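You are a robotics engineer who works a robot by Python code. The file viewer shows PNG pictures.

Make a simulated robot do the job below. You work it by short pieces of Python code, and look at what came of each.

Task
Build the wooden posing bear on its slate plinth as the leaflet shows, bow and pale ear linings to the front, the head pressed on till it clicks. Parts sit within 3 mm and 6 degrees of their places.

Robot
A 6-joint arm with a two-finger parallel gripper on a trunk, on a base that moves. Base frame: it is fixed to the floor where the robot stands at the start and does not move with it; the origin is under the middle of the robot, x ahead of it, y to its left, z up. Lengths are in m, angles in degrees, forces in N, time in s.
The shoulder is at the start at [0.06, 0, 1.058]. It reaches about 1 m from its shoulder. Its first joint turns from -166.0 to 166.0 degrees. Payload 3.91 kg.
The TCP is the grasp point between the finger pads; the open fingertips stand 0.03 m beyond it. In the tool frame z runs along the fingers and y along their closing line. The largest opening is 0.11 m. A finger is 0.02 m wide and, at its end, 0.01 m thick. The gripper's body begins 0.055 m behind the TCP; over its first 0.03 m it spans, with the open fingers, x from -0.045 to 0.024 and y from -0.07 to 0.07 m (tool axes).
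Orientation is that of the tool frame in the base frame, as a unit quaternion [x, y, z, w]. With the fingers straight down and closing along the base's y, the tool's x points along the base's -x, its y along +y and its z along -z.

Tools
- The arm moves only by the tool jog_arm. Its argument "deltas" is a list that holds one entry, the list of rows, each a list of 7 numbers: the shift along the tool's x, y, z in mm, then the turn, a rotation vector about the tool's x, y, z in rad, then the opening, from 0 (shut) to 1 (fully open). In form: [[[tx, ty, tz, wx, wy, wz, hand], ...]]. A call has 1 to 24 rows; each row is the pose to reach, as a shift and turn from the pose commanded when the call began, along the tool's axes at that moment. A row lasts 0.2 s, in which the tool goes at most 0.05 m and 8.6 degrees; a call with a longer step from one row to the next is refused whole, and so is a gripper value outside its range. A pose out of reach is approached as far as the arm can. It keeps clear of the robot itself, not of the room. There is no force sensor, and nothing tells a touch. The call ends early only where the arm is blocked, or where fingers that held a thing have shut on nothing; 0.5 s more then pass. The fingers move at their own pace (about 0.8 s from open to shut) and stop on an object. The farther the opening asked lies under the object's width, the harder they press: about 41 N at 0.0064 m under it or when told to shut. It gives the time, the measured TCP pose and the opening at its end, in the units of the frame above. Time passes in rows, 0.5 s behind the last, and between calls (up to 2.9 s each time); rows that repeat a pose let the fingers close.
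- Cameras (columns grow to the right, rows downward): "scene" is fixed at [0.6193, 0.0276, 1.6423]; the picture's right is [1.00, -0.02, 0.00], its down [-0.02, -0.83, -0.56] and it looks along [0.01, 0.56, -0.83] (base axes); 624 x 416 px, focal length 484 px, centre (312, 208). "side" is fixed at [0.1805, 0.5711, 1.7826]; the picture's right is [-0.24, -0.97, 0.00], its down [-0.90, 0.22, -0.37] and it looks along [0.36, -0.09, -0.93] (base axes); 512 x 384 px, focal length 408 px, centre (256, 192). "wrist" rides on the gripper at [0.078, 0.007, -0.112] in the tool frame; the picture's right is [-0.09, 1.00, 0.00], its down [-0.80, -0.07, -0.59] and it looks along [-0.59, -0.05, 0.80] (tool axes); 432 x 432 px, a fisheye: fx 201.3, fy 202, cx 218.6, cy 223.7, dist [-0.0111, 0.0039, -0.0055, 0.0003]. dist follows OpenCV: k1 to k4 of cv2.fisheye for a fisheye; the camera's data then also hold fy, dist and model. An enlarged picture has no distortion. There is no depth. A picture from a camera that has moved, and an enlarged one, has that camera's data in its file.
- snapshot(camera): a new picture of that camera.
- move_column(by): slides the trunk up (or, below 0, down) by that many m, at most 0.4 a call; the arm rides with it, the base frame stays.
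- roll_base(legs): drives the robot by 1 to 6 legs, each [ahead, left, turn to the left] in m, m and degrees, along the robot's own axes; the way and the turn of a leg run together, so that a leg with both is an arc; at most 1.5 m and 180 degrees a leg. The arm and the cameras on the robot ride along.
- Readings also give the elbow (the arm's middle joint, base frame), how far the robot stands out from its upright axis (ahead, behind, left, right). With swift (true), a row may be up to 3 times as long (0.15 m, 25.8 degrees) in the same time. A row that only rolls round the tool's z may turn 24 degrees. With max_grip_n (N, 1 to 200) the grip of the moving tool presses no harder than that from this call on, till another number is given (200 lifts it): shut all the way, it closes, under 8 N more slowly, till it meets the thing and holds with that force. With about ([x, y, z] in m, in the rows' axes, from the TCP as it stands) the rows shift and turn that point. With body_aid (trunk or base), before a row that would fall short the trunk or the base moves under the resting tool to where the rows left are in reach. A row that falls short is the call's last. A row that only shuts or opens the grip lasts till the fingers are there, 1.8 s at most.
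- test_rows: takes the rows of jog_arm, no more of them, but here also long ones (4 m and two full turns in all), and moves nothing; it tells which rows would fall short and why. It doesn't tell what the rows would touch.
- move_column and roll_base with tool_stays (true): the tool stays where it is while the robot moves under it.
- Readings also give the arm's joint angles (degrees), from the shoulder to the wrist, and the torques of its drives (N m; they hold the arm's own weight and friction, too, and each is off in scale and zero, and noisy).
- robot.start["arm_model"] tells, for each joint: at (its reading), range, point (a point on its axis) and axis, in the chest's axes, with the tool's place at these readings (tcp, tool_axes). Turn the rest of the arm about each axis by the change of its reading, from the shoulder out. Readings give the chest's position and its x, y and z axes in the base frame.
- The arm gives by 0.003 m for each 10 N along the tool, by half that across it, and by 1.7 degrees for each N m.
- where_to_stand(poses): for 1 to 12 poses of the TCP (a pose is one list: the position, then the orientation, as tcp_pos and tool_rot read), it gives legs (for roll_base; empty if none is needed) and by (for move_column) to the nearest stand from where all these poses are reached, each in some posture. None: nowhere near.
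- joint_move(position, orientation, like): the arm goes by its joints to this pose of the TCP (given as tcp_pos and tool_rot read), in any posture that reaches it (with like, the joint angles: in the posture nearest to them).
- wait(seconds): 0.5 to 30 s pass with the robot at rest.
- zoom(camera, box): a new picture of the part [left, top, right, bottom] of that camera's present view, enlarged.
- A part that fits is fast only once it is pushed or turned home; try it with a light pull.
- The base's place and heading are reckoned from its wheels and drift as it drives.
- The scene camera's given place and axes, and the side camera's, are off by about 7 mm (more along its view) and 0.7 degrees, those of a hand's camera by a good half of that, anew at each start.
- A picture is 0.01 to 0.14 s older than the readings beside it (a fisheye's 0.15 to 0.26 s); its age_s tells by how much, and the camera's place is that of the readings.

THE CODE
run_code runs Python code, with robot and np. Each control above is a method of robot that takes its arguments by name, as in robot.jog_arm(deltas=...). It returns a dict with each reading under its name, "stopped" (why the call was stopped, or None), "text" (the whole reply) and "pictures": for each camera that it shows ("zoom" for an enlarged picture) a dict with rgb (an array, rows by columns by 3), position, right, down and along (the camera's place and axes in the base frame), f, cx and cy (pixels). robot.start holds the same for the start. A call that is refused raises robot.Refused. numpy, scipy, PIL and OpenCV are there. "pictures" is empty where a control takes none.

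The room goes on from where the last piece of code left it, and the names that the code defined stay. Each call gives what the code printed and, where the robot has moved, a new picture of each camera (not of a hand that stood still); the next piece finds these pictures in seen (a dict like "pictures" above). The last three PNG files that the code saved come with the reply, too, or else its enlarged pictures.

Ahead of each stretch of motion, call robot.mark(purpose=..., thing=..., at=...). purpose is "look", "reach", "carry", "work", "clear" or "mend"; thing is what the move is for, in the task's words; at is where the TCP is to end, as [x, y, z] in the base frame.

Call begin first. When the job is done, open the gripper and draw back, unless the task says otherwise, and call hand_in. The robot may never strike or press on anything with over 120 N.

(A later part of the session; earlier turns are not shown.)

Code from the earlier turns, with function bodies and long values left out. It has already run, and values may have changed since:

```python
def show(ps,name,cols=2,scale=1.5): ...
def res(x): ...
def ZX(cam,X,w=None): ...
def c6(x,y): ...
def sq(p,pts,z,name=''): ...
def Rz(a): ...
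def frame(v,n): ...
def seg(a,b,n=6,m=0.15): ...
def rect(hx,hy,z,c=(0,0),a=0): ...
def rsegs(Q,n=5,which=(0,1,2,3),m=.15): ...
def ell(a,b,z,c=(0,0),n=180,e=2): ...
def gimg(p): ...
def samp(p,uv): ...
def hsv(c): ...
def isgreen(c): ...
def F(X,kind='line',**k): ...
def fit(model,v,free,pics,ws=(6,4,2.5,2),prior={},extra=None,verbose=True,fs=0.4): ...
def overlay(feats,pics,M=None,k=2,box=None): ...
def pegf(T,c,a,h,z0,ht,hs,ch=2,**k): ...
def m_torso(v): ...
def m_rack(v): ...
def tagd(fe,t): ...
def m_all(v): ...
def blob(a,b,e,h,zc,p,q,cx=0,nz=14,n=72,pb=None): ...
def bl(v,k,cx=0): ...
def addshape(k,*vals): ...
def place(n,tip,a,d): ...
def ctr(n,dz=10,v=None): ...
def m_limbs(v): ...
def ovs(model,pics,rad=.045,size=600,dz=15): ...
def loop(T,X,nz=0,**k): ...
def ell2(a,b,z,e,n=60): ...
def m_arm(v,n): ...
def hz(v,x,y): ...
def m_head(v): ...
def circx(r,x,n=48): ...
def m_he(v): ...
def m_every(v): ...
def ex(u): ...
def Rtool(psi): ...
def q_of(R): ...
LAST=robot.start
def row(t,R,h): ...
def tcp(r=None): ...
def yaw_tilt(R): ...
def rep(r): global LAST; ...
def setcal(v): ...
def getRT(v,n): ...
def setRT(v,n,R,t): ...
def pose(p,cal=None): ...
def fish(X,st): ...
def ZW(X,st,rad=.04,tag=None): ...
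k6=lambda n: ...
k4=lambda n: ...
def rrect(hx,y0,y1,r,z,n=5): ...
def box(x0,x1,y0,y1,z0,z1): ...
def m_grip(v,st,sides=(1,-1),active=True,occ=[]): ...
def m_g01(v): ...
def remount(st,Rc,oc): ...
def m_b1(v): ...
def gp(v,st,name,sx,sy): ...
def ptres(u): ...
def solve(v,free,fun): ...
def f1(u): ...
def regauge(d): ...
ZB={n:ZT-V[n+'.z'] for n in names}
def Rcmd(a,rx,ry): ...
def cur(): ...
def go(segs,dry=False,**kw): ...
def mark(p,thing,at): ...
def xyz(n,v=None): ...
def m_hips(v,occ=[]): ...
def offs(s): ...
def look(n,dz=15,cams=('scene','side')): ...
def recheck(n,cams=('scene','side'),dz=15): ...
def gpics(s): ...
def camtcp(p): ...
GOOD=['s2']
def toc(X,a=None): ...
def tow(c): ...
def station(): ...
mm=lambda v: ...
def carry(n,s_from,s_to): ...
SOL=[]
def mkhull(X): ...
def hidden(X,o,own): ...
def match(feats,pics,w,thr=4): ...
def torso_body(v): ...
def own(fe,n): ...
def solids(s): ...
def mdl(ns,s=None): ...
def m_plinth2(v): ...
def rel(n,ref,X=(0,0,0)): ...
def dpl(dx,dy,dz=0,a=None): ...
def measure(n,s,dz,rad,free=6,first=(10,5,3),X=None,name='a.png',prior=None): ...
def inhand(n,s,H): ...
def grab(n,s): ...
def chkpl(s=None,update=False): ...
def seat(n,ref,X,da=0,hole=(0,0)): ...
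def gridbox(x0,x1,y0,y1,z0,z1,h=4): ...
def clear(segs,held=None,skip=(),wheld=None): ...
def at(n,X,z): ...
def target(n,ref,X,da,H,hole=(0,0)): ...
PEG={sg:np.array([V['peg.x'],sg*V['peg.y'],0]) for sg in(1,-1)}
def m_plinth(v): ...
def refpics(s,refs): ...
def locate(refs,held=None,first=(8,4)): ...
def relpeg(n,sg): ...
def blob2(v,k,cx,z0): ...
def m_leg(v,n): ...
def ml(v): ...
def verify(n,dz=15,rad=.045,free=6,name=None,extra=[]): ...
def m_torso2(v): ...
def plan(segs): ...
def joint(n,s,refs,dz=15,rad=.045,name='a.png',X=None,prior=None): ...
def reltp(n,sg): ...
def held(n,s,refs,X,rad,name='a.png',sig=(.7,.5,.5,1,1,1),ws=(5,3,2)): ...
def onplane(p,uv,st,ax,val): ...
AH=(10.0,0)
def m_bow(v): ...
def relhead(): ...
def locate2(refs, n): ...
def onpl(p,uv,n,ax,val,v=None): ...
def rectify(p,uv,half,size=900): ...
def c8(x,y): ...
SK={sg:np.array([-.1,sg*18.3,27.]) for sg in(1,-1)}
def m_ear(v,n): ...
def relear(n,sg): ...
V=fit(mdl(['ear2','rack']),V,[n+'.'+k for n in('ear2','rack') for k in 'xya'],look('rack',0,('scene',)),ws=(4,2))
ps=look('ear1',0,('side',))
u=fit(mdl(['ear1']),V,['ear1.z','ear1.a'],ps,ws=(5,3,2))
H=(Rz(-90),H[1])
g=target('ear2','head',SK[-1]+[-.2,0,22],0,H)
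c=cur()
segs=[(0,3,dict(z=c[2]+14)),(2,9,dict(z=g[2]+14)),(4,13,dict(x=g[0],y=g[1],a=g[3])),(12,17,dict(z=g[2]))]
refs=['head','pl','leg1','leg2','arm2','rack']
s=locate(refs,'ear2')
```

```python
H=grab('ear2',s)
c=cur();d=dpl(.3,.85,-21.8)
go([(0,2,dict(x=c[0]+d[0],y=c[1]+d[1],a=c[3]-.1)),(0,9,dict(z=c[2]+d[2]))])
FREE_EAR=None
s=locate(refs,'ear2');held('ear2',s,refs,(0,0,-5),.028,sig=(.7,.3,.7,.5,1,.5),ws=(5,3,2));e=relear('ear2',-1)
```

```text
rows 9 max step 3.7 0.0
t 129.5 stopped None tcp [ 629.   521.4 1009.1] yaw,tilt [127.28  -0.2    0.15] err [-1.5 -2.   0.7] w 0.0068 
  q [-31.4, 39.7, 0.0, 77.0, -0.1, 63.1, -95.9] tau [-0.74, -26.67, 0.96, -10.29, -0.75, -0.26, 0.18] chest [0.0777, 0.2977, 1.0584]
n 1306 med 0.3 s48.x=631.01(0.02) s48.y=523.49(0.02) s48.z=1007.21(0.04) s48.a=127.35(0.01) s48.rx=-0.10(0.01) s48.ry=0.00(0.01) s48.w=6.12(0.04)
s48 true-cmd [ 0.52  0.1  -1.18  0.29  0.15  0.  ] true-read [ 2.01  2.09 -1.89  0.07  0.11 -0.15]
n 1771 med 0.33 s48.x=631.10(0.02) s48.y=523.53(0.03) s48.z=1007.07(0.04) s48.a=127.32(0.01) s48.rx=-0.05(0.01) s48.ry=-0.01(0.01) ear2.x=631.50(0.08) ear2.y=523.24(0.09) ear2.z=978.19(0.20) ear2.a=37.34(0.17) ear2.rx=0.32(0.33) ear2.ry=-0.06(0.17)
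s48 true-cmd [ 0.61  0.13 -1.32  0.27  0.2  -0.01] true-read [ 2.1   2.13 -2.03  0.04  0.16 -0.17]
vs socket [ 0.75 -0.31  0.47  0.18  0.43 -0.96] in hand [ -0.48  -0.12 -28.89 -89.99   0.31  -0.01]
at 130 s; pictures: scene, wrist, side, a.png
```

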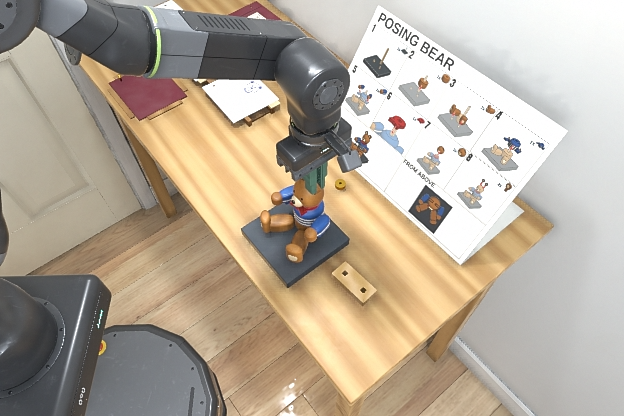

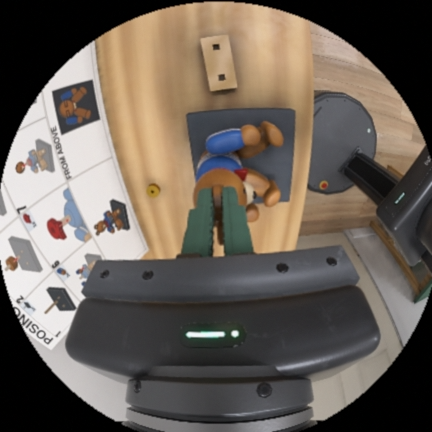

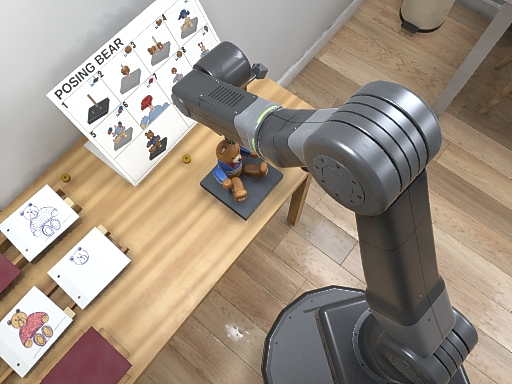

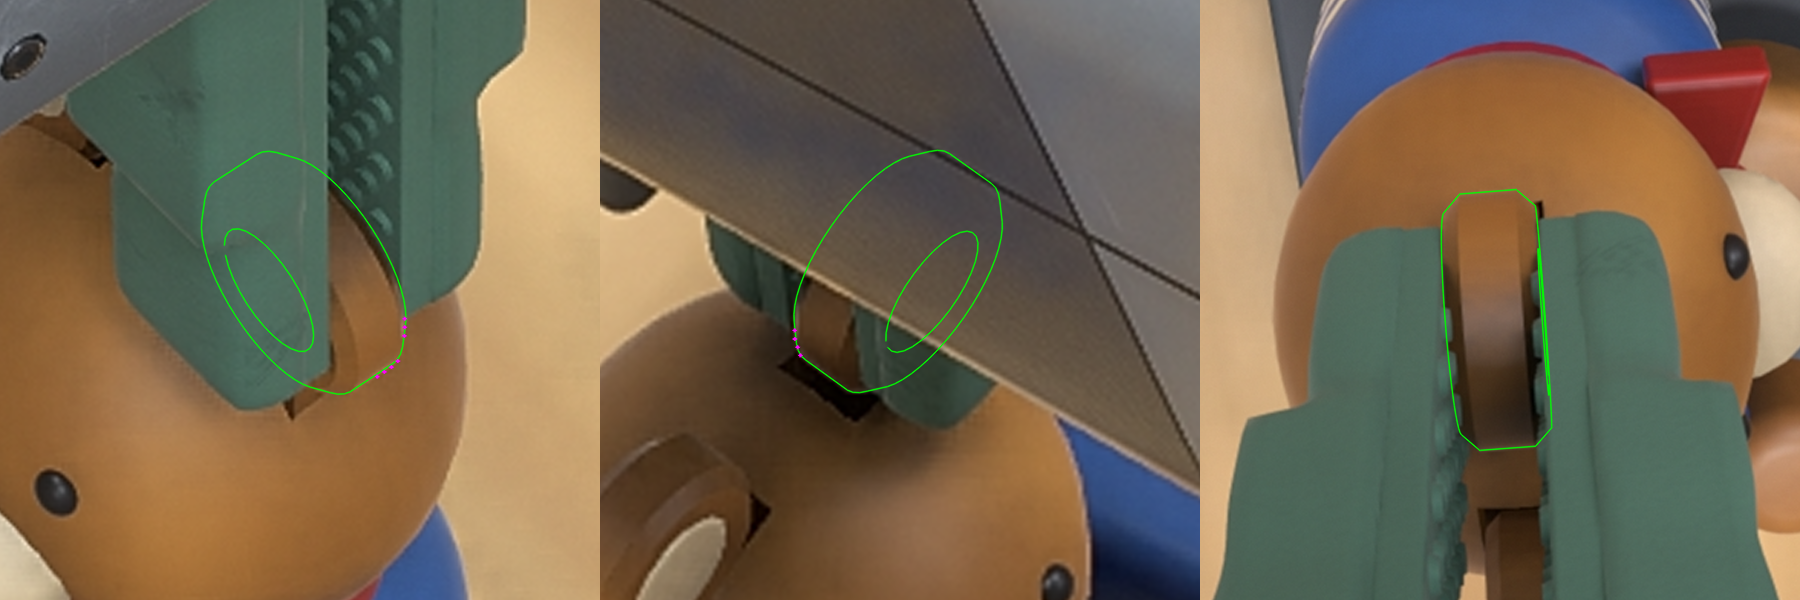

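```python
c=cur();g=np.array([480,395,1080.])
mark('clear','finished bear',g)
go([(0,1,dict(w=24))])
segs=[(0,5,dict(z=g[2])),(3,11,dict(x=g[0],y=g[1])),(2,8,dict(w=110))]
clear(segs);go(segs)
s=station();solids(s);SOL[:]=[x for x in SOL if x[0] not in('arm','body','grip')]
chkpl(update=True)
fin=[ZX(c_,frame(V,'pl')(X)) for X in([-5,0,110],[-35,0,35]) for c_ in('scene','side')]
nom={'hips':((0,0,0),0,(0,0)),'leg1':(PEG[-1],32,(0,0)),'leg2':(PEG[1],-32,(0,0)),'torso':((0,0,34.4),0,(0,0)),'arm1':((0,43.04,49.6),-12,AH),'arm2':((0,-43.04,49.6),12,AH),
     'bow':((0,0,74.9),0,(0,0)),'head':((0,0,84),0,(0,0)),'ear1':((0,18.3,113.6),0,(0,0)),'ear2':((0,-18.3,113.6),0,(0,0))}
for n,(X,a,h) in nom.items():
    try: V=fit(mdl([n]),V,k6(n)[:3] if n in('hips','torso','bow') else k6(n),fin,ws=(4,3,2),verbose=False,prior={k:(V[k],1) for k in k6(n)})
    except Exception as ex_: print(n,ex_)
    e=rel(n,'pl',(h[0],h[1],ZB[n]));e[:3]-=X;e[3]-=a;print(n,e.round(1),'n',sum(len(m[2]) for m in fit.M))
show([ZX('scene',frame(V,'pl')([-20,0,60]),170),ZX('side',frame(V,'pl')([-20,0,60]),120)]+fin[:2],'a.png',2,1.4)
```

```text
rows 1 max step 0.0 0.0
t 130.1 stopped None tcp [ 629.1  521.4 1009.1] yaw,tilt [127.28  -0.15   0.05] err [-1.4 -2.   0.7] w 0.0238 
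  q [-31.4, 39.7, 0.0, 76.9, -0.1, 63.2, -95.9] tau [-0.11, -26.77, 0.76, -10.29, -0.78, -0.23, 0.12] chest [0.0777, 0.2978, 1.0584]
clearances {('hand', 'head'): (6.2, 0.0), ('hand', 'ear2'): (9.0, 0.0)}
rows 11 max step 37.9 0.0
t 133.4 stopped None tcp [ 477.5  392.8 1081.6] yaw,tilt [127.18  -0.2    0.15] err [-2.5 -2.2  1.6] w 0.1099 
  q [-26.3, 12.6, 0.0, 103.2, -0.1, 63.9, -100.8] tau [0.43, -12.15, 1.0, -10.55, -0.81, -0.33, 0.08] chest [0.0776, 0.2988, 1.0579]
plinth moved [ 0.04 -0.06  0.   -0.03] n 104
hips [-0.5 -0.3  0.3  0.   0.   0. ] n 38
leg1 [-0.1 -0.3  0.   0.6  0.1 -0.1] n 251
leg2 [-0.3 -0.  -0.1 -0.3  0.4 -0. ] n 287
torso [-0.5 -0.2 -0.3  0.   0.   0. ] n 306
arm1 [-1.  -0.4 -0.2 -0.4  0.1 -0.5] n 286
arm2 [-0.8 -0.4 -0.2  0.2 -0.9 -0.4] n 345
bow [-0.1 -0.2 -0.3  0.9  0.   0. ] n 49
head [-0.4  0.1  0.5  0.3  0.2  0.6] n 336
ear1 [-0.3 -0.2  0.   0.1  0.3  0.5] n 247
ear2 [ 0.4  0.5 -0.   0.1  0.9  0.4] n 194
at 133 s; pictures: scene, wrist, side, a.png
```

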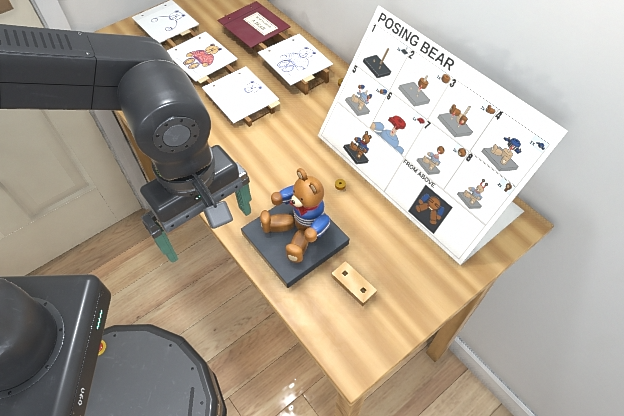

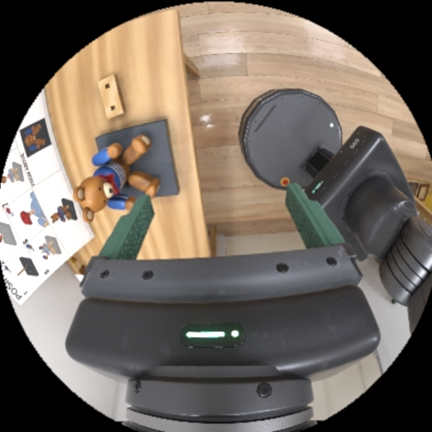

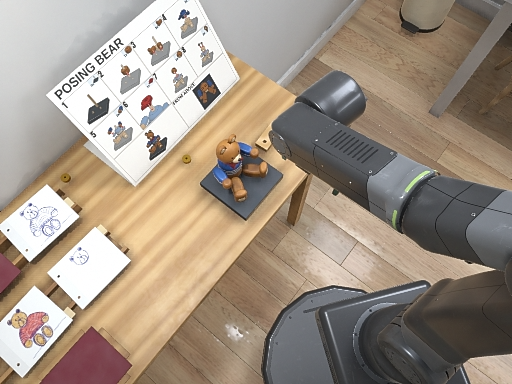

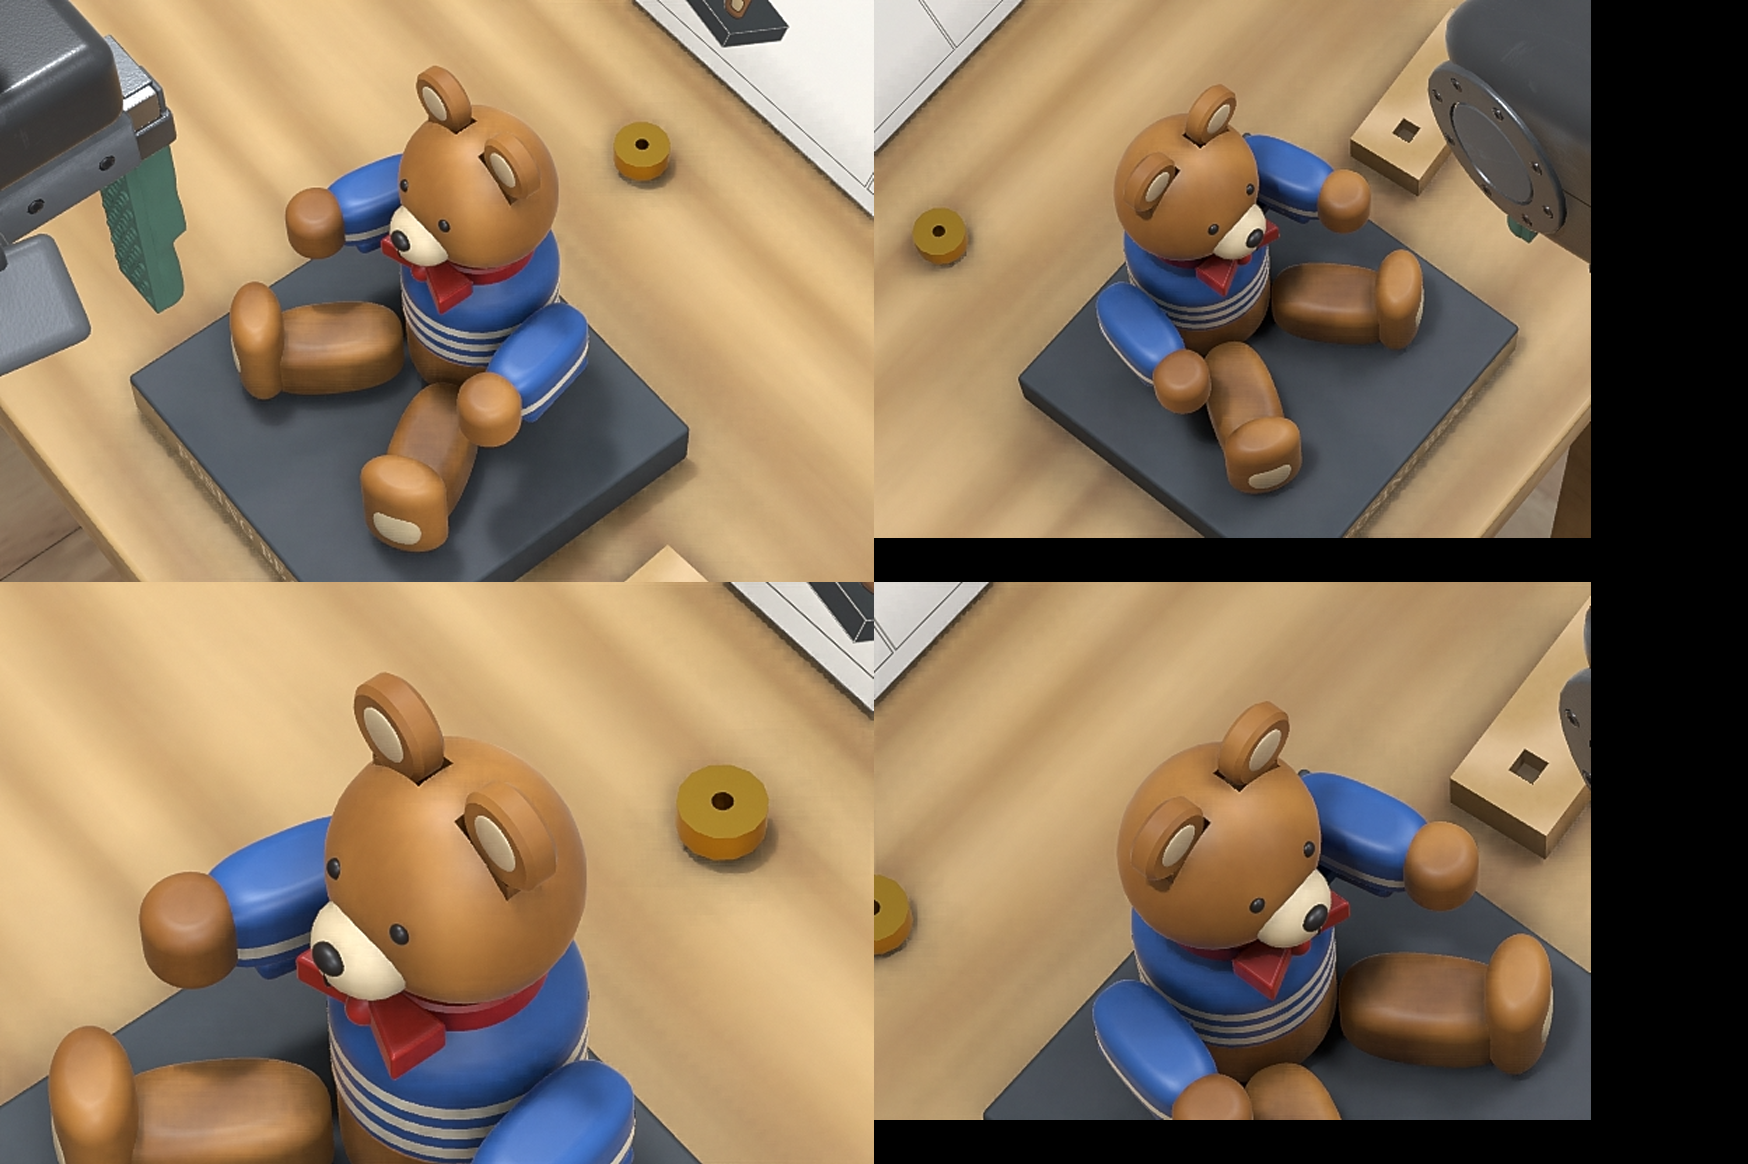

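Request:
hand_in()

```text
Handed in.
```

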